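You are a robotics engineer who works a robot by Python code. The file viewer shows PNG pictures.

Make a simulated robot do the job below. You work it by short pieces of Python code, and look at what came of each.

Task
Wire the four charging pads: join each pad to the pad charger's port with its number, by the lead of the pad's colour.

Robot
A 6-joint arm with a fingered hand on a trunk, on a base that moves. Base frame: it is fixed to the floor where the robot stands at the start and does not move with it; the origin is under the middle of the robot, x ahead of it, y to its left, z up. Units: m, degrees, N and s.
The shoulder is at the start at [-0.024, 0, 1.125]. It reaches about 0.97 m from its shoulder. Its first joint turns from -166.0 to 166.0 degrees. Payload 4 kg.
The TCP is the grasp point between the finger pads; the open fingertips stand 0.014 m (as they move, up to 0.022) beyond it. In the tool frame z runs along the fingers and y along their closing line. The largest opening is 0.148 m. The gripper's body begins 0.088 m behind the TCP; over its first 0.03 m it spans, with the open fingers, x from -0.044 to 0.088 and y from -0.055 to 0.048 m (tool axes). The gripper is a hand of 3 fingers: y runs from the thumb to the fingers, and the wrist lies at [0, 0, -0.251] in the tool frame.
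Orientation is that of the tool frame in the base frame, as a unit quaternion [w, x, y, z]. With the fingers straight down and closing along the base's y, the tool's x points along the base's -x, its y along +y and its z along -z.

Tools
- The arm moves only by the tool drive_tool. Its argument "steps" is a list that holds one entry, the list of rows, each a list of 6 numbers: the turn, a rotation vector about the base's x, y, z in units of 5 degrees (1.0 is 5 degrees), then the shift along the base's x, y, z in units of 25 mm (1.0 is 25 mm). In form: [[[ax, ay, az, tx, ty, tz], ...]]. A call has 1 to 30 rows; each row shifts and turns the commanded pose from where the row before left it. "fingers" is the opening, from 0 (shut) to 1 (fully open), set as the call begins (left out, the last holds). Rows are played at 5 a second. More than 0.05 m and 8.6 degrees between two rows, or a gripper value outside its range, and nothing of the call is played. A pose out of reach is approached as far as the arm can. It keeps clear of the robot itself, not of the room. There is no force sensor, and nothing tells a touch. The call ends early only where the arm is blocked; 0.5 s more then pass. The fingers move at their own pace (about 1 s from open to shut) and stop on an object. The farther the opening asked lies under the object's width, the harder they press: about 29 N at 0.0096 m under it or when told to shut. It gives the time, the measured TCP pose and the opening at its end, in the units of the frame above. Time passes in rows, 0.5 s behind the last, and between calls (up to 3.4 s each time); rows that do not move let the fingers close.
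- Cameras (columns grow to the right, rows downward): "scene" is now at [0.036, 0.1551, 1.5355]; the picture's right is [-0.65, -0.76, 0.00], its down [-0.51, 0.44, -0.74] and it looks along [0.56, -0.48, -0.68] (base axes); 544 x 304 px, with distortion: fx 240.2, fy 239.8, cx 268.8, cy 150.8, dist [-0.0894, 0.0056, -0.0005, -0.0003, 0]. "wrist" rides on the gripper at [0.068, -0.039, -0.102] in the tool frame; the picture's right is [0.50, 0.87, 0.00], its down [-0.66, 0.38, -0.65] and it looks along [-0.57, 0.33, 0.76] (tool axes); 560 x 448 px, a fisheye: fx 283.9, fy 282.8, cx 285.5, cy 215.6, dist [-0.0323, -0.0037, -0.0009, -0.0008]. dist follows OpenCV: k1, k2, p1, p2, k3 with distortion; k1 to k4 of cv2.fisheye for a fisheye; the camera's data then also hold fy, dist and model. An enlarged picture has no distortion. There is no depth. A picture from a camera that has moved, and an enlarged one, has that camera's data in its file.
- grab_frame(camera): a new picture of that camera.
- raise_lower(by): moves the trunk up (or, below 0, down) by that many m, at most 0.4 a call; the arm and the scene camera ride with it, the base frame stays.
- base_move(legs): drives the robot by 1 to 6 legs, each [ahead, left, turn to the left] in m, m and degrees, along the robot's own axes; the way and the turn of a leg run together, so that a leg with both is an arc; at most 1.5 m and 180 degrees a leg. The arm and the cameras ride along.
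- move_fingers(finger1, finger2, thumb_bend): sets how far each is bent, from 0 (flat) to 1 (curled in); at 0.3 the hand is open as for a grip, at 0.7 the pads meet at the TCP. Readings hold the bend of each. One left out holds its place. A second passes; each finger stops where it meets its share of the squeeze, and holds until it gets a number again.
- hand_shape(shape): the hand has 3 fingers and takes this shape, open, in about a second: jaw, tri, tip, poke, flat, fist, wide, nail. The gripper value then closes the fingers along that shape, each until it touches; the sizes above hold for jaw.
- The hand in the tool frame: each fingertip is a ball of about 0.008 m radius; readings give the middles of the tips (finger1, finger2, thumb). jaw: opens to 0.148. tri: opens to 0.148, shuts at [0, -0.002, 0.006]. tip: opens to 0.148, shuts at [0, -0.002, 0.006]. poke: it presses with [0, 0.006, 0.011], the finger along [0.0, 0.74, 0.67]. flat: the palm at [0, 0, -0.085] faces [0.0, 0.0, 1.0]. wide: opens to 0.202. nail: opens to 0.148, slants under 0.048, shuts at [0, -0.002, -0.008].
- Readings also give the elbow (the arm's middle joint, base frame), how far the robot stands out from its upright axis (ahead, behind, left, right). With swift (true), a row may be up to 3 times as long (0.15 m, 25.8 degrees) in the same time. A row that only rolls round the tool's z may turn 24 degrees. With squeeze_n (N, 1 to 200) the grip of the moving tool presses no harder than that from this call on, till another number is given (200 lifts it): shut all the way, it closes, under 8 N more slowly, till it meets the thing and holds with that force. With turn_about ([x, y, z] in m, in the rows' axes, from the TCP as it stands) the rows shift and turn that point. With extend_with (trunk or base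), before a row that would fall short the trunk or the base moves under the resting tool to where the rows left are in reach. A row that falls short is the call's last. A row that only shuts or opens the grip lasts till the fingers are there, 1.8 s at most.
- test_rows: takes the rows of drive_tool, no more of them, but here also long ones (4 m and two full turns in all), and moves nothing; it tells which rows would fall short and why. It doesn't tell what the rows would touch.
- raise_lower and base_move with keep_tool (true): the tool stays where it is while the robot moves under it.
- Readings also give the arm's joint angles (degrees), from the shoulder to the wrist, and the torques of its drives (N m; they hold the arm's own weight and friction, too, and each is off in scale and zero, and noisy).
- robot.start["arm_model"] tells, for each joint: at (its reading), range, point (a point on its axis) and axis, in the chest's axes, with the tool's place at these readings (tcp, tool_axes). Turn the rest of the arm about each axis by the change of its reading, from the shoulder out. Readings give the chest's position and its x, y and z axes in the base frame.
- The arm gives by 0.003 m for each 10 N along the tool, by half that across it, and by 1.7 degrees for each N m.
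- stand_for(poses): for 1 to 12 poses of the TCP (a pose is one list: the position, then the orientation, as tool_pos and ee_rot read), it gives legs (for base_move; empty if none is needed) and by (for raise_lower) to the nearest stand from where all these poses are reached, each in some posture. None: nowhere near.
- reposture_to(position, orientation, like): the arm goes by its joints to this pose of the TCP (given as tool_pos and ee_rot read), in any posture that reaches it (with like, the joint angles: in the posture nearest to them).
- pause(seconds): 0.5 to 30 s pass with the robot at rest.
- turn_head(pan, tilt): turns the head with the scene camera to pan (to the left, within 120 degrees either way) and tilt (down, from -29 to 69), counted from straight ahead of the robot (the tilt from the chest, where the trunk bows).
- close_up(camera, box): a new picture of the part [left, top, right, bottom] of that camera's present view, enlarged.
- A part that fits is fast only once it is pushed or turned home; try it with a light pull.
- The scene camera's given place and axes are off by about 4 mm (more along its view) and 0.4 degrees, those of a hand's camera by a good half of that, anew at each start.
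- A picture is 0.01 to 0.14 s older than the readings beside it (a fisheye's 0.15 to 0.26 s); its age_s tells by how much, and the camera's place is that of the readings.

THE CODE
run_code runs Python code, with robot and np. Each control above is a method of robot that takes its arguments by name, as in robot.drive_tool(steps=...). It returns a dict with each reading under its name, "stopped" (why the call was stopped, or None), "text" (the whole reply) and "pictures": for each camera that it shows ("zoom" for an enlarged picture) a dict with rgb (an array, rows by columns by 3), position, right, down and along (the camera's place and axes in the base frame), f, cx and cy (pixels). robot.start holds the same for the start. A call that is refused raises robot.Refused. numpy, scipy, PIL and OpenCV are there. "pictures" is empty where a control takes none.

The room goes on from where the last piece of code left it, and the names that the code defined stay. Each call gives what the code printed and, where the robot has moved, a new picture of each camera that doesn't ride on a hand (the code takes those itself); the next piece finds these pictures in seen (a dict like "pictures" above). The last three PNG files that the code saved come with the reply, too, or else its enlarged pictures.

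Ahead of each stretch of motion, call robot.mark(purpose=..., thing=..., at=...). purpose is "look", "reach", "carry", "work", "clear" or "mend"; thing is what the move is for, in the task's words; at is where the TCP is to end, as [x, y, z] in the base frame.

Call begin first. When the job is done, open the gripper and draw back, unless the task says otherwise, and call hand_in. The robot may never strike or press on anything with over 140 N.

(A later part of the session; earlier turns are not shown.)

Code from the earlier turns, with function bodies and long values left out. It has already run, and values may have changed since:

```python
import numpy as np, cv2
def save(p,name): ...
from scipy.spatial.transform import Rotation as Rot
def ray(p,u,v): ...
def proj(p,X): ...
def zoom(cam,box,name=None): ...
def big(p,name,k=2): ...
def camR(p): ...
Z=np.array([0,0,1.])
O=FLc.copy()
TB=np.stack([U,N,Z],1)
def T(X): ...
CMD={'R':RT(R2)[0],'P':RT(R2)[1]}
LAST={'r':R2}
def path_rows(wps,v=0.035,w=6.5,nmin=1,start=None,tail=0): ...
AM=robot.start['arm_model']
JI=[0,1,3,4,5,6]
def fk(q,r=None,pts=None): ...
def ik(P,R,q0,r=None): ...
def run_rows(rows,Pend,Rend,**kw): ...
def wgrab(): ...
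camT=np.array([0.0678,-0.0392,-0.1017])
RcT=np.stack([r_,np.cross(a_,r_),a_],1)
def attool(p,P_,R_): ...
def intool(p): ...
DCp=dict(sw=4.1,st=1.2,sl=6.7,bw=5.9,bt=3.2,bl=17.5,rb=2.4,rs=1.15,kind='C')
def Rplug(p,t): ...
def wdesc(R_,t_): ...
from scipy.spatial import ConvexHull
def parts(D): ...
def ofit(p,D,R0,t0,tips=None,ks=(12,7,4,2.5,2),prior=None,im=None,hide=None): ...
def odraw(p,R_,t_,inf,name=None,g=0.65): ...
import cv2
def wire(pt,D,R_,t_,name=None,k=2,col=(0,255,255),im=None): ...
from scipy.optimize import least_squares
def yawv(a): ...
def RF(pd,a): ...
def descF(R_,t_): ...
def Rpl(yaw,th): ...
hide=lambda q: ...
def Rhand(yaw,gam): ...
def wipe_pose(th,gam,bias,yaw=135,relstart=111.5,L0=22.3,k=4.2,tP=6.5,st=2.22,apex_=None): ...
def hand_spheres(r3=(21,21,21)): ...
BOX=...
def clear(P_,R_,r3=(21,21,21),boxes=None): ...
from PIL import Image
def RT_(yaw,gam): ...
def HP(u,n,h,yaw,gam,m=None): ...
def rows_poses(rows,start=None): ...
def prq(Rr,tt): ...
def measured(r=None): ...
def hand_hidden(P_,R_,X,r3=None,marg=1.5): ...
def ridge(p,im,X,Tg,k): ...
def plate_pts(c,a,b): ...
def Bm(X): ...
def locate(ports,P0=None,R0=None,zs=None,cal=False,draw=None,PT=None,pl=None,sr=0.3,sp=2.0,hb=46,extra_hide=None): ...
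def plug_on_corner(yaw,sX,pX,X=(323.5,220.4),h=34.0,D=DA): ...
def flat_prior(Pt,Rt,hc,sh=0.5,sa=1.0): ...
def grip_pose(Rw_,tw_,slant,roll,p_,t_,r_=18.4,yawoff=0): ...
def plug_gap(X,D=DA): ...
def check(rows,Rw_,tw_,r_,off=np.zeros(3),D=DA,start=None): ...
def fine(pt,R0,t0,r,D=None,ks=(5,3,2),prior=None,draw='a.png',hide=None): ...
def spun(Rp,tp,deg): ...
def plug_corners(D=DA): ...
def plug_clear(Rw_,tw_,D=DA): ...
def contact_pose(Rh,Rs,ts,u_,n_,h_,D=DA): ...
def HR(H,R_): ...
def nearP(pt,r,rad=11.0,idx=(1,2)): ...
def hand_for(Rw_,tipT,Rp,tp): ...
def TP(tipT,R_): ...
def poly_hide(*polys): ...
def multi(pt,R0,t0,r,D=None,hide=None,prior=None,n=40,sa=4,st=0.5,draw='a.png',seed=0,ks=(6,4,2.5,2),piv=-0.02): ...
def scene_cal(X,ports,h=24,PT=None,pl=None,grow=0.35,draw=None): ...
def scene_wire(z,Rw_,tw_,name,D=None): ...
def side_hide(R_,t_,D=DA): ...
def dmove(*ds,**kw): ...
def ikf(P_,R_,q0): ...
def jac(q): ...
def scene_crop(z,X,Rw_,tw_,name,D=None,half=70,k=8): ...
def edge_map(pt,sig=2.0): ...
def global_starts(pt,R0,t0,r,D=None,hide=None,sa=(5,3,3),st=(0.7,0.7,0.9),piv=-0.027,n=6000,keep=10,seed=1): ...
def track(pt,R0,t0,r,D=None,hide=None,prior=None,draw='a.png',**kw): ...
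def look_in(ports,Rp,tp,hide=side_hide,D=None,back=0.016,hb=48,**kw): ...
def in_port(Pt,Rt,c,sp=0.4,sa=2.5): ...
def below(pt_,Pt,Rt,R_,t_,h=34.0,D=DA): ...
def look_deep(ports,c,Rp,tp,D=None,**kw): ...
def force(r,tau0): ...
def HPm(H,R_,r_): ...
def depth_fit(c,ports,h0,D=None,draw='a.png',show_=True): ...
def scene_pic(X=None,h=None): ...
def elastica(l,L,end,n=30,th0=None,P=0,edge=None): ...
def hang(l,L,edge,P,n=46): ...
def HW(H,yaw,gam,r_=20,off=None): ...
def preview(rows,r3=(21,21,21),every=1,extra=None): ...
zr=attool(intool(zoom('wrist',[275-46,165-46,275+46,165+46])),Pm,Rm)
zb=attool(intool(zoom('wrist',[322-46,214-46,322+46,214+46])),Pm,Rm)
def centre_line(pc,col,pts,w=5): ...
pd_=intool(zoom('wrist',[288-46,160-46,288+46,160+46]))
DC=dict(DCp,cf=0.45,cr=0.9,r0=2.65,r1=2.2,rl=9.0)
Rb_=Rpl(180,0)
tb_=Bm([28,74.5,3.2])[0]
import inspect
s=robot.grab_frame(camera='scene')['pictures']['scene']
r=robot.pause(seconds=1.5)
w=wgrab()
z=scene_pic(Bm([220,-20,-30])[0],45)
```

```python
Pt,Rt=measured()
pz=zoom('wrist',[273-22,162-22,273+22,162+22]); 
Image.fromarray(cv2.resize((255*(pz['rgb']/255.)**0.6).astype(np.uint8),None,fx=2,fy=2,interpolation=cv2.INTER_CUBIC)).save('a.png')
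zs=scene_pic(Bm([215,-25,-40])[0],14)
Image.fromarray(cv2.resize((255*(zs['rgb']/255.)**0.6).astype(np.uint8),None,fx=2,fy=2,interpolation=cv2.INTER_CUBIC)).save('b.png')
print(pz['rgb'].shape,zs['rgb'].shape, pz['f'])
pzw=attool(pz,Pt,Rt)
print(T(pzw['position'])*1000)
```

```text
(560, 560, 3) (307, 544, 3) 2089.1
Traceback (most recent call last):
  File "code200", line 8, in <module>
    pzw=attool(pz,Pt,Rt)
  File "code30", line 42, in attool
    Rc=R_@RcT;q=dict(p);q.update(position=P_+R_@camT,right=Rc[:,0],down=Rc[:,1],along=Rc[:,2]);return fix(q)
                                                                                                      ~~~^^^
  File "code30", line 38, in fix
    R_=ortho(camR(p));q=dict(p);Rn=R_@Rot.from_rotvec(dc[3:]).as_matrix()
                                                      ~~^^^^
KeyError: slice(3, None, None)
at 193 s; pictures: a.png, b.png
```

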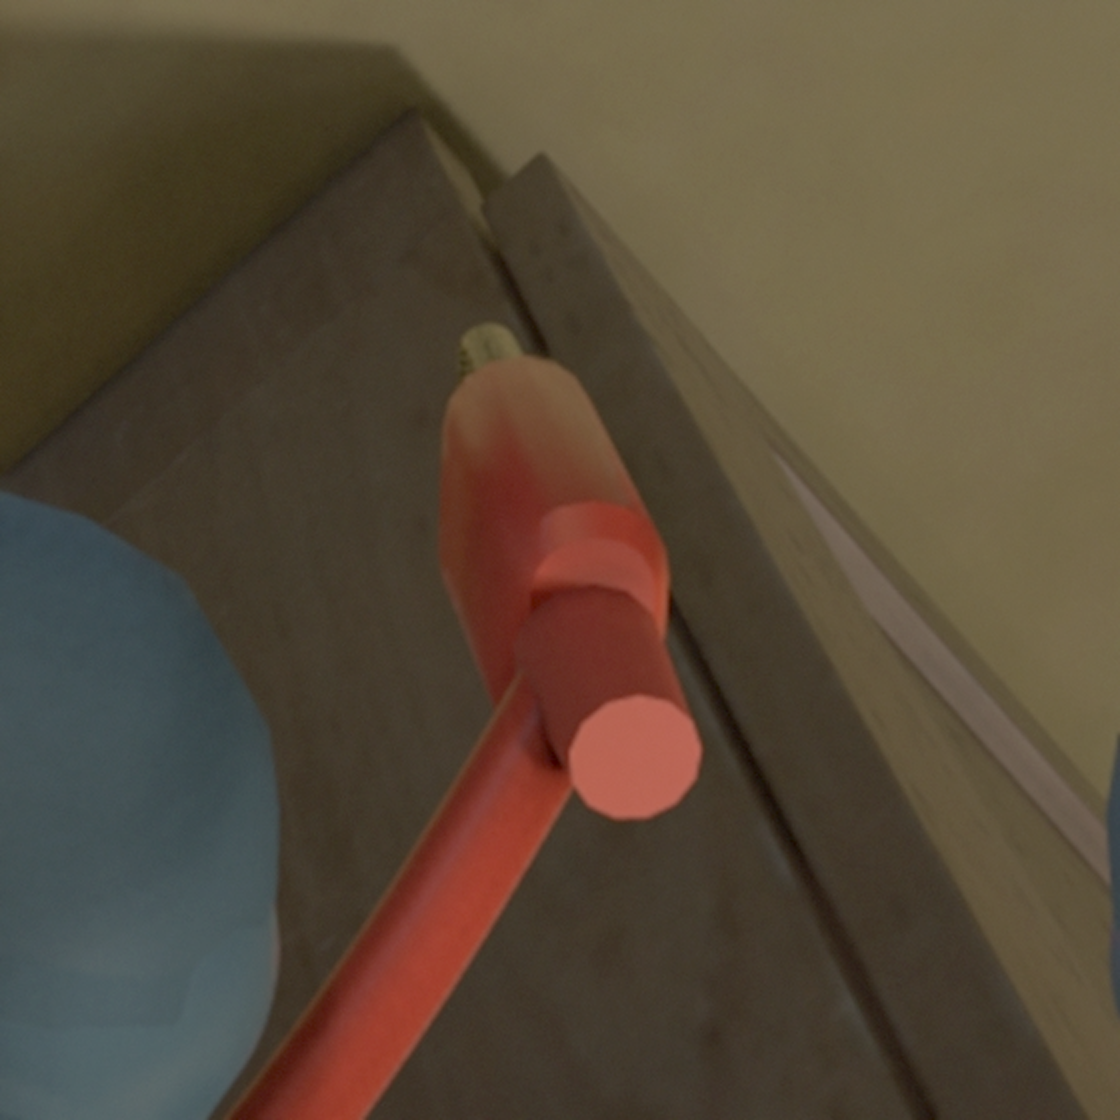

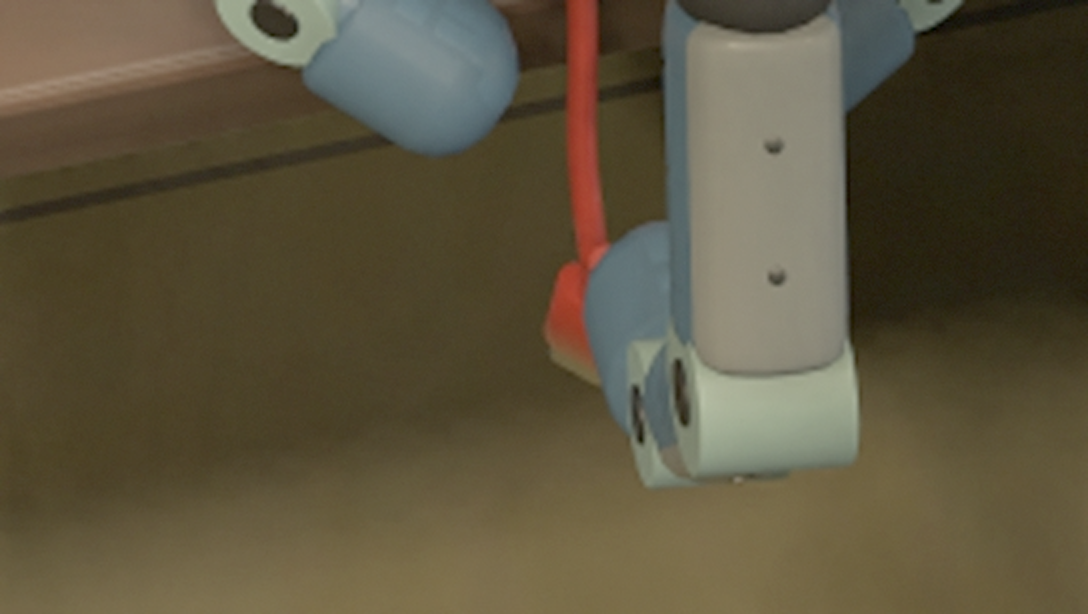

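```python
DCC=dict(DC)
def rec_dc(p): return np.concatenate([RcT.T@(p['position']-camT),Rot.from_matrix(RcT.T@camR(p)).as_rotvec()])
for k,v_ in list(globals().items()):
    if isinstance(v_,dict) and 'rgb' in v_ and 'position' in v_ and np.linalg.norm(np.array(v_['position'])-camT)<0.01:
        d_=rec_dc(v_); print(k,(d_[:3]*1000).round(3),np.degrees(d_[3:]).round(3))
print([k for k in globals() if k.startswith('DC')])
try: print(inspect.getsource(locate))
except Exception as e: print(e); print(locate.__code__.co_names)
```

```text
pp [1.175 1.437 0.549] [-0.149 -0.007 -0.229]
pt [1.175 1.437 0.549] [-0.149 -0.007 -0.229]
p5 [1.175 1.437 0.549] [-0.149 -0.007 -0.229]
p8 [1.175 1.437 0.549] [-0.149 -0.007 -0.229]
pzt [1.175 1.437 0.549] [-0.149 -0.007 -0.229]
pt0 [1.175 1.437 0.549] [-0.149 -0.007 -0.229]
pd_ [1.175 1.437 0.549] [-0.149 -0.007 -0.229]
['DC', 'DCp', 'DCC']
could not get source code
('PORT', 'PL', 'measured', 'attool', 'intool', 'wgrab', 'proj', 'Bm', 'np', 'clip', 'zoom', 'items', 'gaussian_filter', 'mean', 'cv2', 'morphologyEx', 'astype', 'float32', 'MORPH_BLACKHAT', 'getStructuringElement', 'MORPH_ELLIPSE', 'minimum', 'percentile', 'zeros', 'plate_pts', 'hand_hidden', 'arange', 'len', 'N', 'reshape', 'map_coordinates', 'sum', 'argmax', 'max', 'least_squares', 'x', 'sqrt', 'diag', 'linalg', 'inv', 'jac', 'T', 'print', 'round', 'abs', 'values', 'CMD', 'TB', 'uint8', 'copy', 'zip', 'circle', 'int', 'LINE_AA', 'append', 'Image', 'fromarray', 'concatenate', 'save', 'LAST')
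at 193 s; pictures: none, as the robot has not moved
```

```python
DC=rec_dc(pd_); DC_SAVE=DC.copy()
pzw=attool(pz,Pt,Rt)
print('cam',T(pzw['position'])*1000)
# rays
def rr_(p,px): 
    d=ray(p,*px) if len(inspect.signature(ray).parameters)>2 else ray(p,px)
    return d
print(rr_(pzw,(318,379)))
for Rp_,nm_ in ((zb,'zb'),(zr,'zr')):
    Image.fromarray(cv2.resize((255*(Rp_['rgb']/255.)**0.6).astype(np.uint8),None,fx=2,fy=2,interpolation=cv2.INTER_CUBIC)).save(nm_+'.png')
```

```text
cam [284.7681 -48.0705 115.3277]
(array([ 0.4447, -0.3465,  0.915 ]), array([ 0.2608,  0.3758, -0.8892]))
at 193 s; pictures: zb.png, zr.png
```

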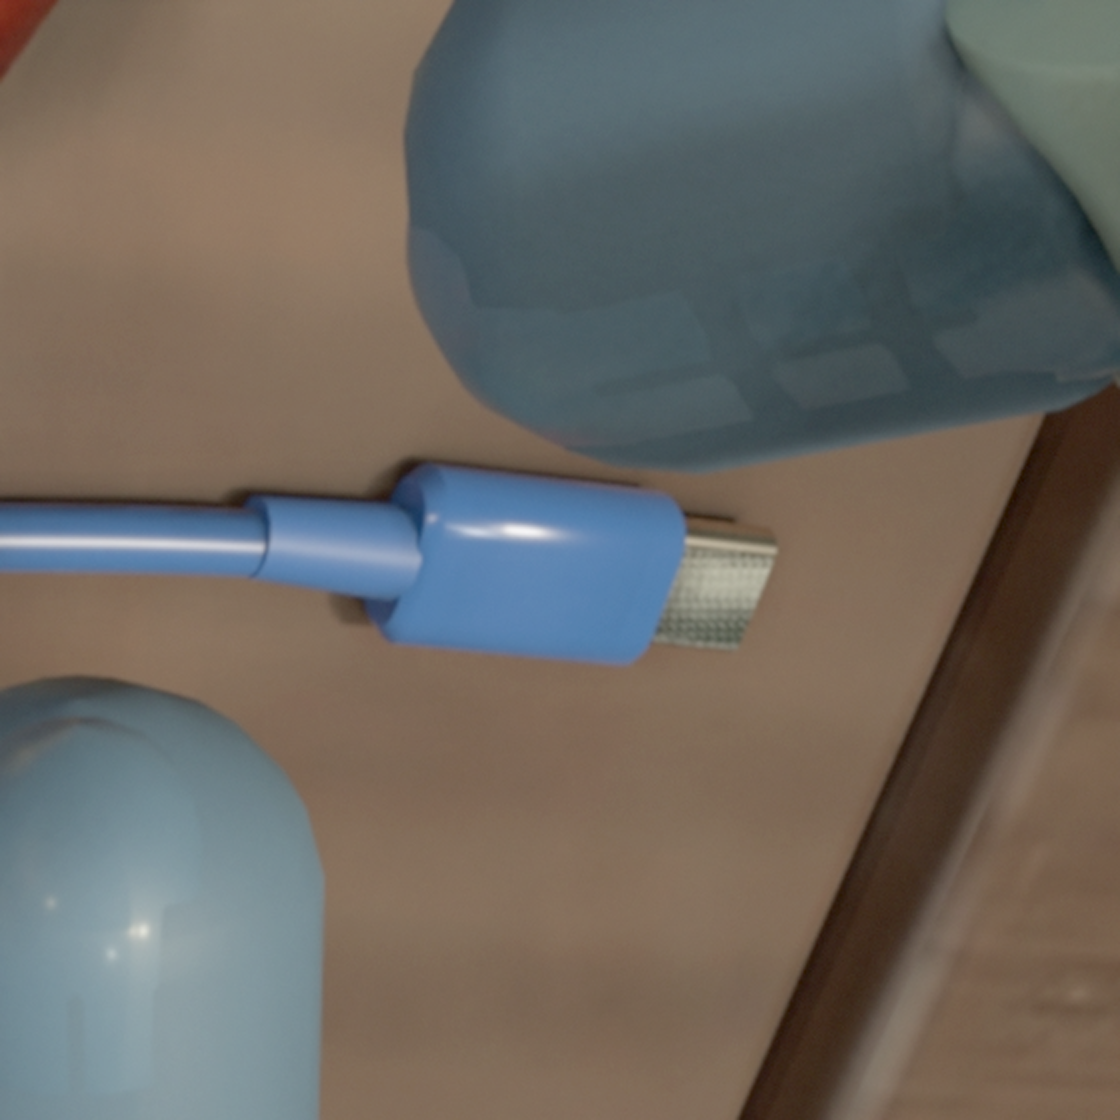

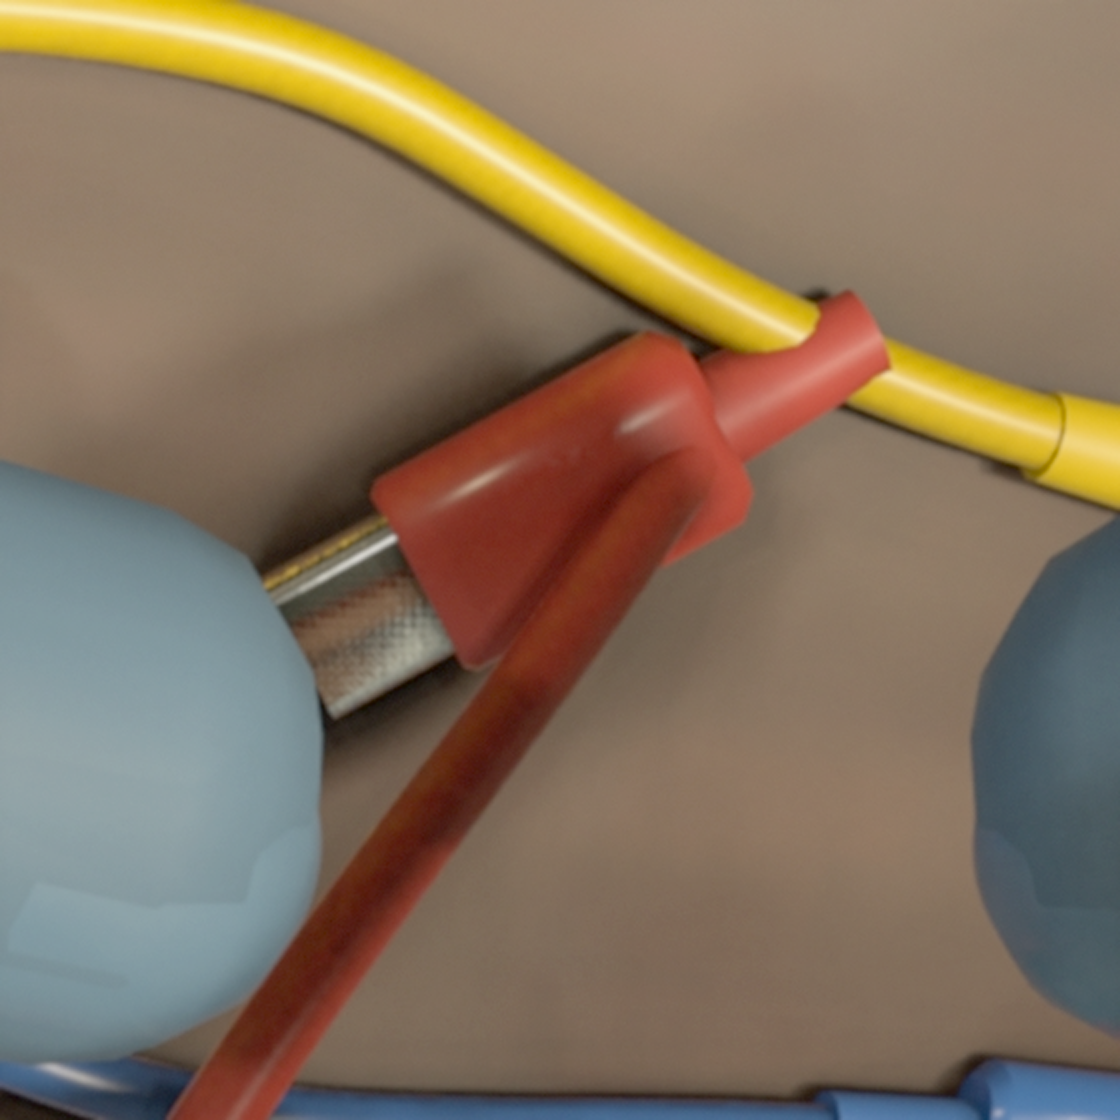

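```python
def flatp(D,sp=0.0003,sr=0.7):
    return lambda Rr,tt:[(T(tt)[2]-D['bt']/1000)/sp,np.degrees(Rr[2,2])/sr,np.degrees(Rr[2,0])/sr]
def onh(p,u,v,h):
    o_,d_=ray(p,u,v); return o_+d_*((O[2]+h/1000-o_[2])/d_[2])
# blue
tipb=onh(zb,760/2,594/2,3.2); rearb=onh(zb,405/2,552/2,3.2); print(T(tipb)*1000,T(rearb)*1000,np.linalg.norm(tipb-rearb))
a_=(tipb-rearb)@TB; Rb0=Rpl(np.degrees(np.arctan2(a_[1],a_[0])),0)
Rb1,tb1,ib=ofit(zb,DCC,Rb0,tipb,None,ks=(7,4,2.5,2),prior=flatp(DCC)); print(wdesc(Rb1,tb1),ib['score'],ib['nvis']); odraw(zb,Rb1,tb1,ib,'a.png')
fr=onh(zr,425/2,582/2,3.2); rearr=onh(zr,712/2,425/2,3.2); print(T(fr)*1000,T(rearr)*1000,np.linalg.norm(fr-rearr))
a_=(fr-rearr); a_/=np.linalg.norm(a_); tipr=fr+a_*0.0067; a_=a_@TB; Rr0=Rpl(np.degrees(np.arctan2(a_[1],a_[0])),0)
Rr1,tr1,ir=ofit(zr,DCC,Rr0,tipr,None,ks=(7,4,2.5,2),prior=flatp(DCC,0.0005,3)); print(wdesc(Rr1,tr1),ir['score'],ir['nvis']); odraw(zr,Rr1,tr1,ir,'b.png')
```

```text
[29.7015 76.9885  3.2   ] [53.8658 76.8658  3.2   ] 0.02416455586023374
tip [30.52 76.72  3.13] axis [-1.    -0.023 -0.006] (yaw -178.7) top [-0.006  0.002  1.   ] 29.04487901209222 87
[94.314  49.2148  3.2   ] [81.7881 38.6692  3.2   ] 0.01637405475148886
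tip [99.9  53.55  3.27] axis [ 0.777  0.629 -0.025] (yaw 39.0) top [0.017 0.019 1.   ] 30.961923943973623 91
at 193 s; pictures: a.png, b.png
```

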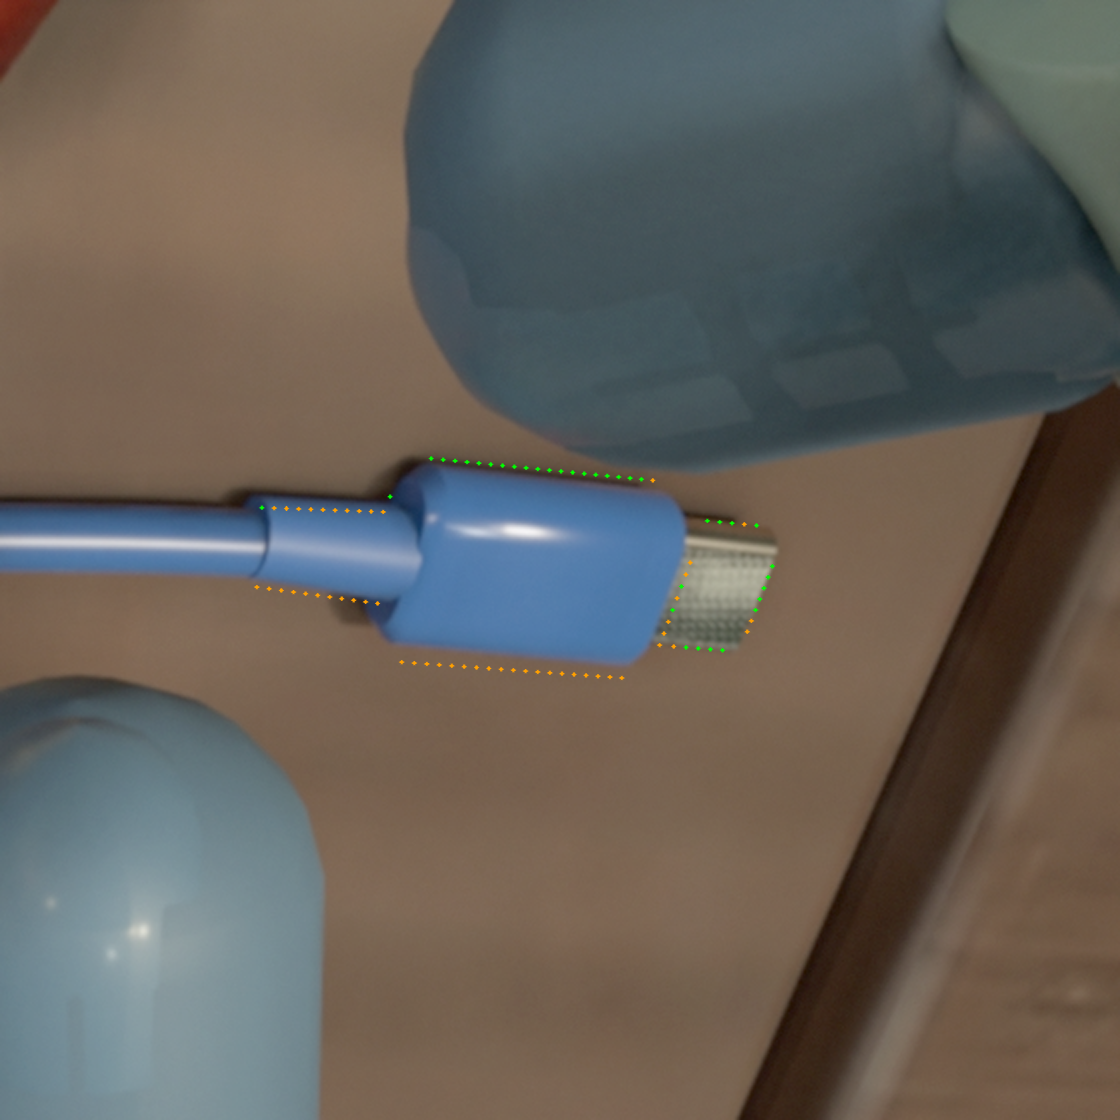

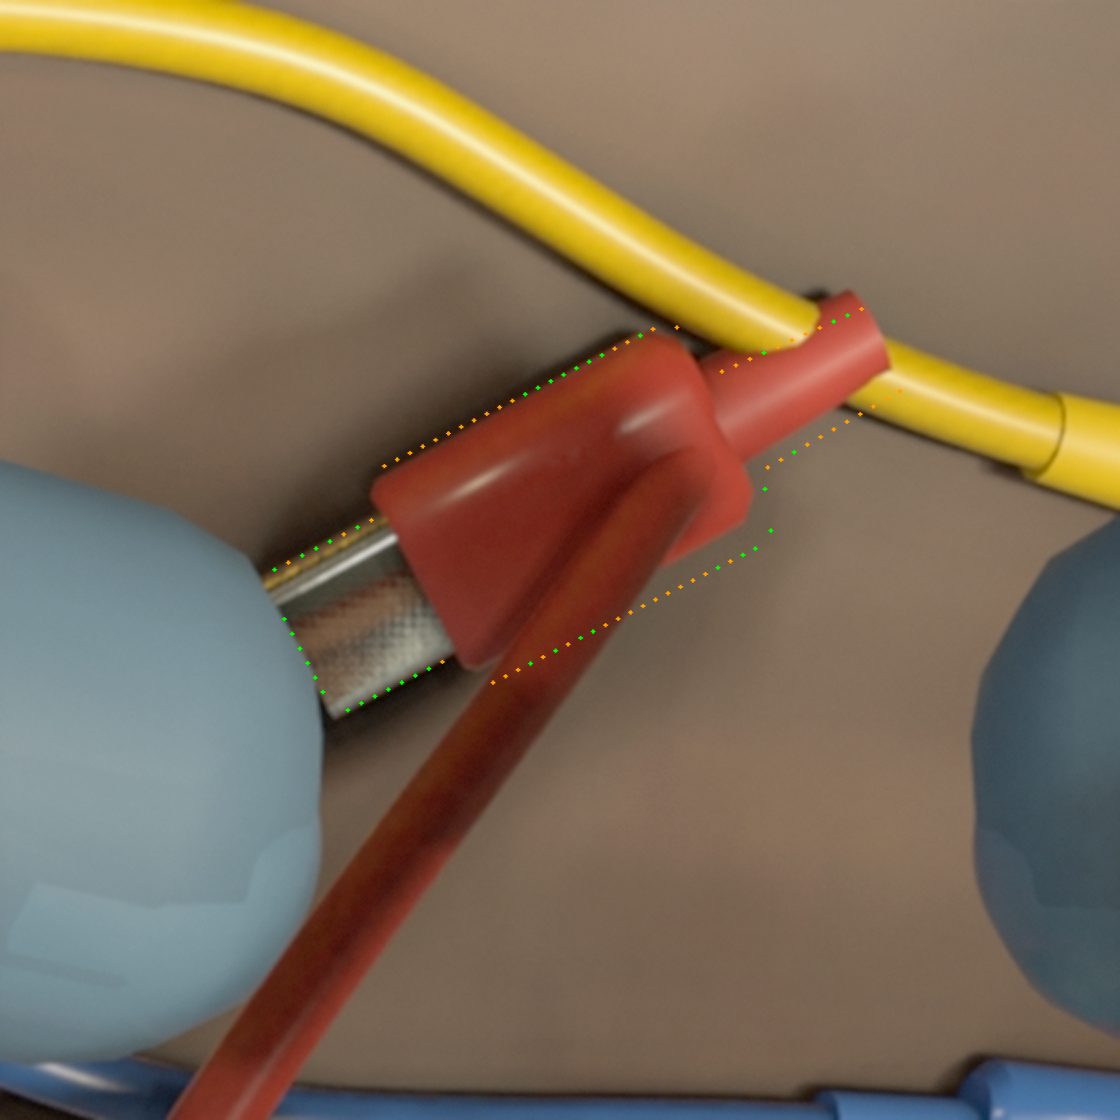

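```python
def hull_dist(p,X,pts):
    q=proj(p,X); hv=ConvexHull(q); E=hv.equations
    pts=np.array(pts,float); d=(pts@E[:,:2].T+E[:,2]).max(1)
    return d
def h2x(pts): return (np.array(pts,float)+0.5)/2-0.5
OB={'zb':dict(body=[(440,466),(500,471),(560,477),(620,484),(660,490),(678,503),(686,530),(680,570),(668,610),(654,643),(640,660),(620,665),(560,660),(480,652),(400,644),(380,632),(368,612),(398,485),(415,470)],
 shell=[(700,520),(730,522),(765,527),(777,545),(770,575),(755,615),(740,646),(730,650),(690,646),(665,644)],rel=[(265,496),(320,499),(385,503),(260,580),(310,588),(360,596),(247,503)]),
'zr':dict(body=[(385,478),(450,441),(550,386),(630,340),(372,495),(398,537),(425,590),(455,652),(480,667),(680,555),(735,527),(750,500),(745,468),(700,365),(680,341)],
 shell=[(275,572),(320,547),(370,519),(345,713),(400,683),(445,660),(327,708)],rel=[(705,360),(835,297),(750,460),(800,425),(880,375),(880,335)]),
'pz':dict(body=[(443,430),(441,500),(441,565),(465,635),(490,695),(470,378),(500,360),(540,356),(572,372),(600,425),(640,510),(662,548),(668,590),(665,630)],
 shell=[(460,355),(470,330),(495,323),(515,340)],rel=[(520,662),(545,725),(665,648),(693,722),(701,752),(680,803),(635,820),(590,803)])}
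# first guess of the hanging plug
o_,d_=ray(pzw,317,378); rl_=o_+d_*(2089.1*0.0047/65); print('relief end',T(rl_)*1000)
o_,d_=ray(pzw,243,170); best=None
for L_ in np.arange(0.15,0.22,0.001):
    e=abs(np.linalg.norm(o_+d_*L_-rl_)-0.033)
    if best is None or e<best[0]: best=(e,o_+d_*L_)
tiph=best[1]; ax=(tiph-rl_)/np.linalg.norm(tiph-rl_); print(T(tiph)*1000,ax@TB)
def mkR(ax,yaw):
    t_=yawv(yaw); t_=t_-ax*(t_@ax); return Rplug(ax,t_/np.linalg.norm(t_))
keys=['sw','st','sl','bw','bt','bl','rb','cf','cr','r0','r1','rl']
def fitshape(yaw0):
    init={'zb':(zb,Rb1,tb1),'zr':(zr,Rr1,tr1),'pz':(pzw,mkR(ax,yaw0),tiph)}
    def unpack(x):
        D=dict(DCC); D.update({k:x[i] for i,k in enumerate(keys)}); D['rs']=D['st']*0.96; D['rb']=min(D['rb'],D['bt']-0.01); PS={}
        for j,(k,(p,R_,t_)) in enumerate(init.items()):
            y=x[len(keys)+6*j:][:6]; PS[k]=(p,Rot.from_rotvec(np.radians(y[3:])).as_matrix()@R_,t_+y[:3]/1000)
        return D,PS
    def f(x):
        D,PS=unpack(x); PP=parts(D); res=[]
        for k,(p,R_,t_) in PS.items():
            for nm,pts in OB[k].items(): res+=list(hull_dist(p,t_+PP[nm]/1000@R_.T,h2x(pts))/0.8)
            if k=='zb': res+=flatp(D,0.0007,1)(R_,t_)
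            if k=='zr': res+=flatp(D,0.0007,4)(R_,t_)
        res+=[(D['sw']-4.12)/0.1,(D['st']-1.2)/0.1,(D['cf']-.45)/0.3,(D['cr']-.9)/0.4]
        return np.array(res)
    s=least_squares(f,np.concatenate([[DCC[k] for k in keys],np.zeros(18)]),loss='soft_l1'); D,PS=unpack(s.x)
    return s.cost,D,PS
for y0 in (30,60,90,-30):
    c_,D_,PS=fitshape(y0); print(y0,round(c_,1),{k:round(D_[k],2) for k in keys}); print('  ',wdesc(*PS['pz'][1:]))
```

```text
relief end [219.0531 -26.9771 -19.0416]
[221.8131 -29.3962 -52.2668] [ 0.0826 -0.0724 -0.994 ]
30 22.6 {'sw': np.float64(4.08), 'st': np.float64(1.19), 'sl': np.float64(7.33), 'bw': np.float64(5.46), 'bt': np.float64(2.97), 'bl': np.float64(16.86), 'rb': np.float64(2.96), 'cf': np.float64(-0.03), 'cr': np.float64(1.12), 'r0': np.float64(2.75), 'r1': np.float64(2.29), 'rl': np.float64(8.82)}
   tip [219.38 -27.11 -52.39] axis [ 0.025 -0.007 -1.   ] (yaw -16.6) top [0.71  0.704 0.012]
60 22.0 {'sw': np.float64(4.08), 'st': np.float64(1.18), 'sl': np.float64(7.21), 'bw': np.float64(5.47), 'bt': np.float64(2.99), 'bl': np.float64(16.97), 'rb': np.float64(2.98), 'cf': np.float64(0.2), 'cr': np.float64(1.13), 'r0': np.float64(2.75), 'r1': np.float64(2.3), 'rl': np.float64(8.83)}
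   tip [219.47 -27.13 -52.19] axis [ 0.024 -0.007 -1.   ] (yaw -16.8) top [0.708 0.706 0.012]
90 22.0 {'sw': np.float64(4.08), 'st': np.float64(1.18), 'sl': np.float64(7.21), 'bw': np.float64(5.47), 'bt': np.float64(2.99), 'bl': np.float64(16.97), 'rb': np.float64(2.98), 'cf': np.float64(0.2), 'cr': np.float64(1.13), 'r0': np.float64(2.75), 'r1': np.float64(2.3), 'rl': np.float64(8.83)}
   tip [219.47 -27.13 -52.19] axis [ 0.024 -0.007 -1.   ] (yaw -16.8) top [0.708 0.706 0.012]
-30 162.1 {'sw': np.float64(4.08), 'st': np.float64(1.27), 'sl': np.float64(7.16), 'bw': np.float64(4.03), 'bt': np.float64(3.42), 'bl': np.float64(16.87), 'rb': np.float64(-0.26), 'cf': np.float64(0.0), 'cr': np.float64(0.74), 'r0': np.float64(2.77), 'r1': np.float64(2.32), 'rl': np.float64(8.51)}
   tip [219.44 -26.95 -57.96] axis [ 0.13  -0.035 -0.991] (yaw -15.3) top [ 0.916 -0.378  0.133]
at 193 s; pictures: none, as the robot has not moved
```

```python
c_,DCC,PS=fitshape(60); DCC={k:(float(v) if k!='kind' else v) for k,v in DCC.items()}; DCC['cf']=0.3
_,RwC,twC=PS['pz']
im=wire(zs,DCC,RwC,twC,'b.png'); wire(pzw,DCC,RwC,twC,'a.png')
print(BOX)
def RG(psi,gam=0,lam=270):
    ax_=np.cross(Z,yawv(lam)); return Rot.from_rotvec(np.radians(gam)*ax_).as_matrix()@RT_(psi,0)
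ZT=np.array([0,0,-0.008])
def HG(H,psi,gam=0,lam=270): R_=RG(psi,gam,lam); return (Bm(H)[0]-R_@ZT,R_)
BOXS={'slab':((17,0,-26),(466,400,0),2)}
def slabclear(P_,R_,r3):
    X,rad=hand_spheres(r3); Xw=((P_-O)*1000+X@R_.T)@TB
    lo=np.array([17,2,-24.]);hi=np.array([466,400,-2.]); d=np.linalg.norm(np.maximum(0,np.maximum(lo-Xw,Xw-hi)),axis=1)-2-rad
    return round(float(d.min()),1),int(d.argmin())
q0_=np.array(LAST['r']['joint angles'])
for psi in (150,):
  for gam in (8,12,15,18,21,25):
    P_,R_=HG([219.5,-27,-34.5],psi,gam); q_=q0_.copy(); q_[6]=149-psi
    print(psi,gam,slabclear(P_,R_,(12,12,11)),slabclear(P_,R_,(17,17,17)),ik(P_,R_,q_))
print(AM['joints'] if 'joints' in AM else AM)
```

```text
{'charger': ([153.5, 217, 0], [326.5, 269, 34.0], 3), 'pad3': ([42, 297, 0], [116, 385, 22.6], 3), 'pad1': ([149, 297, 0], [224, 385, 22.6], 3), 'pad4': ([258, 297, 0], [332, 385, 22.6], 3), 'pad2': ([366, 297, 0], [440, 385, 22.6], 3), 'wall': ([-1000, 410, -100], [2000, 600, 2000], 0)}
150 8 (-2.9, 12) (-4.4, 12) (array([ -3. ,  39.3,   0. , 137.9,   3.6, -12.8,  -0.7]), 0.0)
150 12 (0.1, 12) (-1.4, 12) (array([ -3.2,  39.9,   0. , 140.4,   3. , -19.9,  -0. ]), 0.0)
150 15 (2.3, 5) (-0.1, 5) (array([ -3.3,  40.6,   0. , 142.2,   2.9, -25.4,   0.3]), 0.0)
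150 18 (3.0, 5) (0.7, 24) (array([ -3.4,  41.5,   0. , 143.9,   2.8, -31. ,   0.6]), 0.0)
150 21 (3.8, 5) (1.4, 5) (array([ -3.6,  42.8,   0. , 145.4,   2.8, -36.8,   0.8]), 0.0)
150 25 (4.8, 24) (2.5, 5) (array([ -3.8,  44.8,   0. , 147.2,   2.8, -44.6,   1. ]), 0.0)
{'at': [15.44, 4.83, 0.0, 110.07, 2.39, 57.79, -106.58], 'range': [[-164.0, 164.0], [-84.0, 118.0], [0.0, 0.0], [2.0, 147.0], [-164.0, 164.0], [-115.0, 115.0], [-172.0, 172.0]], 'point': [[0.03, 0.0, -0.1675], [0.03, 0.0, 0.0], [0.0391, -0.0025, 0.1119], [0.0969, -0.0185, 0.3699], [0.209, -0.0494, 0.3578], [0.4145, -0.1062, 0.2589], [0.4238, -0.1062, 0.1895]], 'axis': [[0.0, 0.0, -1.0], [0.2662, 0.9639, 0.0], [0.0, 0.0, 0.0], [0.2662, 0.9639, 0.0], [0.8743, -0.2414, -0.421], [0.2828, 0.9584, 0.0378], [0.1324, 0.0, -0.9912]], 'slides': [False, False, False, False, False, False, False], 'tcp': [0.4477, -0.1062, 0.0104], 'tool_axes': [[-0.9912, -0.0001, -0.1324], [-0.0001, 1.0, 0.0], [0.1324, 0.0, -0.9912]]}
at 193 s; pictures: b.png, a.png
```

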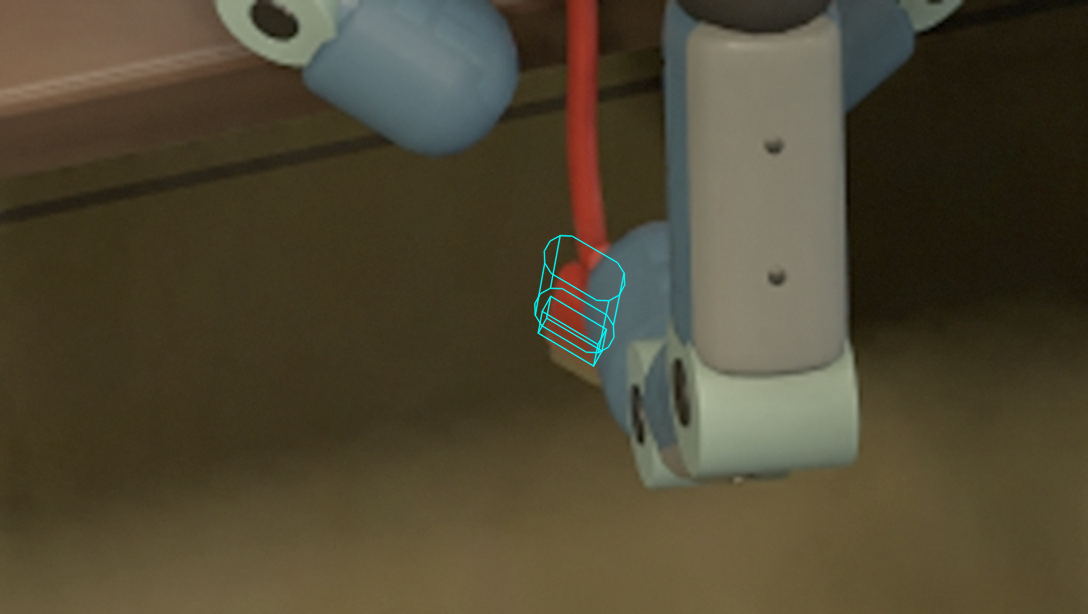

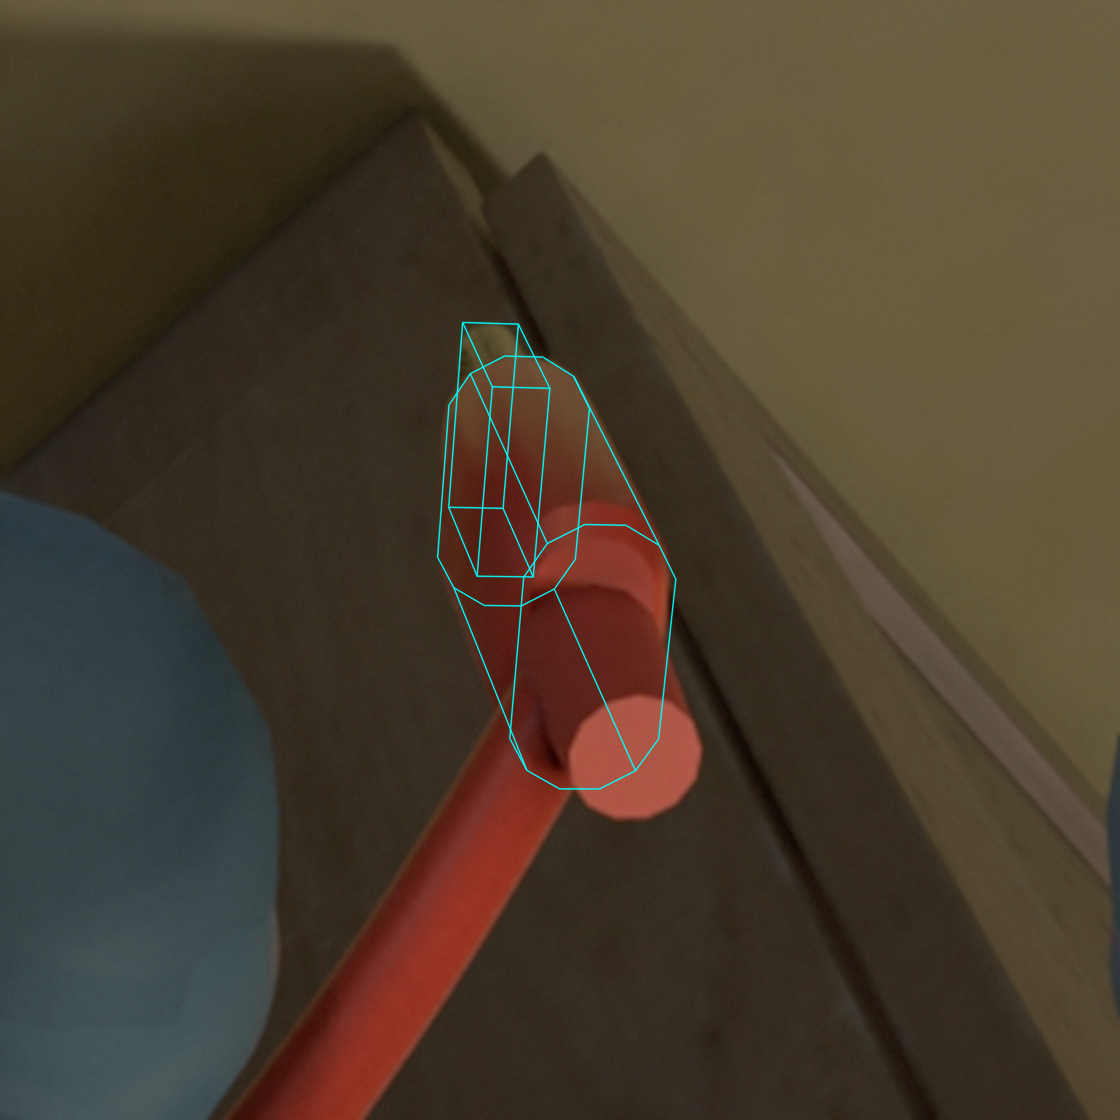

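```python
ww=attool(wgrab(),Pt,Rt)
def on_vplane(p,px,a,b):
    A_=Bm([a[0],a[1],0])[0]; B_=Bm([b[0],b[1],0])[0]; n_=np.cross(B_-A_,Z)
    out=[]
    for u_,v_ in px:
        o_,d_=ray(p,u_,v_); out.append(T(o_+d_*((A_-o_)@n_/(d_@n_)))*1000)
    return np.array(out)
cordT=on_vplane(ww,[(270,177),(250,205),(232,231),(215,262),(200,291),(185,320),(168,346)],(219.3,-27),(259.5,246)); print(cordT.round(0))
def dens(C,step=2):
    L=np.concatenate([[0],np.cumsum(np.linalg.norm(np.diff(C,axis=0),axis=1))]); s=np.arange(0,L[-1],step); return np.stack([np.interp(s,L,C[:,k]) for k in range(3)],1)
def cordclear(P_,R_,r3,C):
    X,rad=hand_spheres(r3); Xw=((P_-O)*1000+X@R_.T)@TB
    d=np.linalg.norm(Xw[:,None]-dens(C)[None],axis=2).min(1)-rad-1.8; return round(float(d.min()),1),int(d.argmin())
wps=[HG([220,-40,14],255,6,90),HG([220,-54,14],225,2,270),HG([220,-52,8],175,12),HG([219.5,-37,-5],150,17)]
rows=path_rows(wps,v=0.02,w=8,tail=3); print(len(rows))
q_=np.array(LAST['r']['joint angles'])
for P_,R_ in rows_poses(rows):
    q_,e=ik(P_,R_,q_); print((T(P_+R_@ZT)*1000).round(0),slabclear(P_,R_,(21,21,21)),cordclear(P_,R_,(21,21,21),cordT),q_,e)
```

```text
[[220. -23. -21.]
 [222.  -8.  -7.]
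 [224.   4.   5.]
 [225.  15.  20.]
 [227.  24.  32.]
 [228.  32.  44.]
 [230.  43.  53.]]
20
[219. -28.  14.] (6.7, 24) (15.6, 19) [  -1.6   34.     0.   125.7    3.8   24.3 -112.2] 0.0
[220. -37.  14.] (9.9, 24) (18.6, 19) [  -2.2   32.1    0.   130.7    2.1   16.9 -105.2] 0.0
[220. -43.  14.] (12.5, 24) (20.4, 19) [ -2.5  31.    0.  134.2   1.   11.5 -97.3] 0.0
[220. -46.  14.] (13.7, 24) (20.4, 24) [ -2.4  30.5   0.  136.3   2.1   8.  -91.1] 0.0
[220. -50.  14.] (15.3, 24) (18.2, 24) [ -2.6  30.    0.  138.4   1.5   4.4 -83.1] 0.0
[220. -53.  14.] (16.9, 24) (16.6, 24) [ -2.8  29.7   0.  140.2  -9.7   1.  -64.3] 0.0
[220. -54.  13.] (17.5, 24) (14.6, 24) [ -2.7  29.7   0.  141.6   1.   -1.9 -67.8] 0.0
[220. -53.  12.] (17.4, 24) (12.7, 24) [ -2.4  29.8   0.  142.5  -4.6  -4.5 -55. ] 0.0
[220. -53.  12.] (17.6, 24) (12.3, 24) [ -2.3  30.    0.  143.5  -4.4  -7.2 -47.9] 0.0
[220. -53.  11.] (18.0, 24) (13.7, 24) [ -2.3  30.2   0.  144.5  -2.9 -10.  -41.9] 0.0
[220. -53.  10.] (18.8, 24) (16.3, 24) [ -2.5  30.5   0.  145.4  -0.9 -12.7 -36.2] 0.0
[220. -52.   9.] (19.8, 24) (19.9, 24) [ -2.9  30.9   0.  146.3   1.4 -15.5 -30.6] 0.0
[220. -51.   7.] (19.8, 24) (21.9, 19) [ -3.2  31.5   0.  146.9   2.7 -18.1 -24.1] 0.0
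[220. -47.   4.] (17.5, 24) (19.4, 19) [ -3.3  32.5   0.  147.1   2.5 -20.8 -16.5] 0.0
[220. -43.  -0.] (14.5, 24) (16.3, 19) [ -3.3  33.7   0.  147.1   2.4 -23.4  -8.9] 0.0
[220. -39.  -3.] (12.3, 24) (14.0, 19) [ -3.4  34.7   0.  147.    2.9 -25.7  -2.6] 0.0
[220. -37.  -5.] (11.5, 5) (13.0, 19) [ -3.6  35.2   0.  146.9   3.2 -26.8   0.2] 0.0
[220. -37.  -5.] (11.5, 5) (13.0, 19) [ -3.6  35.2   0.  146.9   3.2 -26.8   0.2] 0.0
[220. -37.  -5.] (11.5, 5) (13.0, 19) [ -3.6  35.2   0.  146.9   3.2 -26.8   0.2] 0.0
[220. -37.  -5.] (11.5, 5) (13.0, 19) [ -3.6  35.2   0.  146.9   3.2 -26.8   0.2] 0.0
at 193 s; pictures: none, as the robot has not moved
```

```python
def ikq(P,R,q0):
    q=np.array(q0,float)
    def f(x):
        q[JI]=x;p,R_,_=fk(q,None);return np.concatenate([(p-P)*10,Rot.from_matrix(R_@R.T).as_rotvec()])
    s=least_squares(f,q[JI].copy());q[JI]=s.x;return q
def jwps(wps,sub=6,q7=None):
    """waypoints densified along straight joint paths"""
    q=ikq(CMD['P'],CMD['R'],LAST['r']['joint angles']); out=[]
    prevR=CMD['R']
    for i,w_ in enumerate(wps):
        P_,R_=w_[:2]; g=q.copy(); tw_=Rot.from_matrix(prevR.T@R_).as_rotvec()[2]; g[6]+=np.degrees(tw_)
        if abs(g[5])<25 or True:
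            c=[ikq(P_,R_,np.r_[g[:4],3,s6,g[6]]) for s6 in (g[5],-15,15)]; qn_=min(c,key=lambda x:abs(x[4])+1e3*np.linalg.norm(fk(x,None)[0]-P_))
        for s in np.arange(1,sub)/sub:
            p,R1_,_=fk(q+(qn_-q)*s,None); out.append((p,R1_))
        out.append((P_,R_)); q=qn_; prevR=R_
    return out
def pv(rows,r3=(21,21,21),C=None,every=1,boxes=False):
    q_=np.array(LAST['r']['joint angles'])
    for i,(P_,R_) in enumerate(rows_poses(rows)):
        q_,e=ik(P_,R_,q_)
        if i%every==0: print(i,(T(P_+R_@ZT)*1000).round(0),slabclear(P_,R_,r3),cordclear(P_,R_,r3,C) if C is not None else '',clear(P_,R_,r3) if boxes else '',q_,e if e>0.001 else '')
wps=jwps([HG([220,-42,13],245,5,92),HG([220,-46,4],175,11,272),HG([219.5,-35,-11],150,16,272)])
rows=path_rows(wps,v=0.02,w=8,tail=3); print(len(rows)); pv(rows,(20,20,20),cordT)
```

```text
20
0 [220. -26.  13.] (5.4, 24) (13.5, 19)  [  -1.5   34.6    0.   124.6    3.5   25.8 -111.4] 
1 [221. -32.  12.] (5.8, 24) (14.0, 19)  [  -2.    33.3    0.   128.2    1.9   20.5 -103.7] 
2 [220. -39.  12.] (8.0, 24) (16.1, 19)  [ -2.5  32.    0.  131.9   0.1  14.8 -94.7] 
3 [220. -42.  11.] (8.4, 24) (16.2, 19)  [ -2.8  31.5   0.  134.2  -0.8  10.6 -86.6] 
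4 [219. -43.   9.] (6.7, 24) (11.9, 24)  [ -2.8  31.5   0.  135.5  -0.3   7.6 -79.8] 
5 [219. -43.   7.] (5.6, 24) (7.5, 24)  [ -2.8  31.5   0.  136.8   0.4   4.6 -73.1] 
6 [218. -43.   6.] (5.1, 24) (3.5, 24)  [ -2.8  31.6   0.  138.    2.5   1.6 -67.9] 
7 [218. -44.   4.] (5.1, 24) (0.7, 24)  [ -2.8  31.7   0.  139.2  -3.3  -1.3 -54.7] 
8 [218. -44.   4.] (5.7, 24) (0.2, 24)  [ -2.9  31.7   0.  140.5  -0.4  -4.3 -50.3] 
9 [219. -45.   3.] (7.0, 24) (2.5, 24)  [ -2.9  31.8   0.  141.7   0.3  -7.2 -43.7] 
10 [219. -45.   3.] (8.8, 24) (6.8, 24)  [ -2.9  31.8   0.  142.9   0.8 -10.2 -36.9] 
11 [219. -46.   4.] (11.3, 24) (12.3, 24)  [ -2.9  31.9   0.  144.2   1.3 -13.2 -30.1] 
12 [220. -45.   2.] (12.2, 24) (14.9, 19)  [ -2.9  32.3   0.  145.1   1.6 -16.1 -23. ] 
13 [220. -42.  -1.] (10.3, 24) (13.1, 19)  [ -3.   33.4   0.  145.4   1.6 -19.  -15.7] 
14 [220. -39.  -6.] (8.1, 24) (10.8, 19)  [ -3.   34.6   0.  145.5   1.5 -21.8  -8.1] 
15 [220. -36.  -9.] (7.3, 24) (9.4, 19)  [ -3.   35.7   0.  145.6   1.4 -24.3  -1.6] 
16 [219. -35. -11.] (7.3, 24) (9.0, 19)  [ -3.   36.2   0.  145.7   1.4 -25.5   1.4] 
17 [219. -35. -11.] (7.3, 24) (9.0, 19)  [ -3.   36.2   0.  145.7   1.4 -25.5   1.4] 
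18 [219. -35. -11.] (7.3, 24) (9.0, 19)  [ -3.   36.2   0.  145.7   1.4 -25.5   1.4] 
19 [219. -35. -11.] (7.3, 24) (9.0, 19)  [ -3.   36.2   0.  145.7   1.4 -25.5   1.4]
at 193 s; pictures: none, as the robot has not moved
```

```python
wps=jwps([HG([220,-45,18],245,5,92),HG([220,-47,13],172,9.5,272),HG([219.5,-35,-11],150,16,272)])
rows=path_rows(wps,v=0.02,w=8,tail=3); print(len(rows))
mins=[(cordclear(P_,R_,(20,20,20),cordT)[0],slabclear(P_,R_,(20,20,20))[0]) for P_,R_ in rows_poses(rows)]; print(np.min(mins,0))
t=robot.test_rows(steps=[rows]); print(t['text'][:300])
if np.min(mins)>4:
    robot.mark(purpose='reach',thing='small plug of the red lead',at=[float(x) for x in HG([219.5,-28,-34.5],150,16,272)[0]])
    r=run_rows(rows,*wps[-1],fingers=0.15)
    Pt2,Rt2=measured(); w=wgrab(); save(w,'a.png')
    q=proj(attool(w,Pt2,Rt2),twC+Z*0.016)[0]; pz2=attool(zoom('wrist',[q[0]-45,q[1]-45,q[0]+45,q[1]+45]),Pt2,Rt2); wire(pz2,DCC,RwC,twC,'b.png')
    zs=scene_pic(Bm([215,-25,-40])[0],25); wire(zs,DCC,RwC,twC,'c.png')
```

```text
20
[6.  6.3]
every row is in reach
fingertips at the last pose, as now bent (base frame): [[0.49, -0.273, 0.793], [0.479, -0.311, 0.792], [0.454, -0.282, 0.783]]
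t 195.2 tcp(T) [219.1899 -46.056    4.1   ] err mm(T) [ -0.2332 -13.2597  22.7901] rot err [-11.8385  -9.3097  56.7252] stopped None
 bend [0.7, 0.7, 0.57] tips [[0.0155, 0.009, -0.008], [-0.0166, 0.0085, -0.0085], [-0.0006, -0.0189, -0.008]] 
 q [-2.7, 30.0, 0.0, 139.9, 11.9, 0.1, -66.8] tau [0.9, -14.98, 0.69, -0.98, -0.06, -0.25, -0.12]
t: 195.2
tool_pos: [0.4658, -0.2844, 0.8038]
ee_rot: [0.021, 0.42, 0.907, 0.007]
width: 0.0213
shape: nail
bend: [0.7, 0.7, 0.57]
fingertips: [[0.0155, 0.009, -0.008], [-0.0166, 0.0085, -0.0085], [-0.0006, -0.0189, -0.008]]
joint angles: [-2.7, 30.0, 0.0, 139.9, 11.9, 0.1, -66.8]
joint torques: [0.9, -14.98, 0.69, -0.98, -0.06, -0.25, -0.12]
elbow: [0.4018, -0.2747, 1.4007]
out of reach, approached as far as the arm can: row 9 (row 9: the arm can't take that pose from this posture; short by 0.001 m and 5.0 degrees)
joints allow a turn about the tool's z of: [360.0, -280.0]
trunk travel left (down, up): [-0.275, 0.042]
robot x, y, heading: [0.1769, -0.2109, -17.4]
stands out: [0.367, 0.278, 0.349, 0.26]
chest position: [0.124, -0.1971, 1.129]
chest axes: [[0.947, -0.2928, -0.1322], [0.2954, 0.9554, 0.0], [0.1263, -0.0391, 0.9912]]
head pan, tilt: [-12.1, 48.1]
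at 195 s; pictures: scene, a.png, b.png, c.png
```

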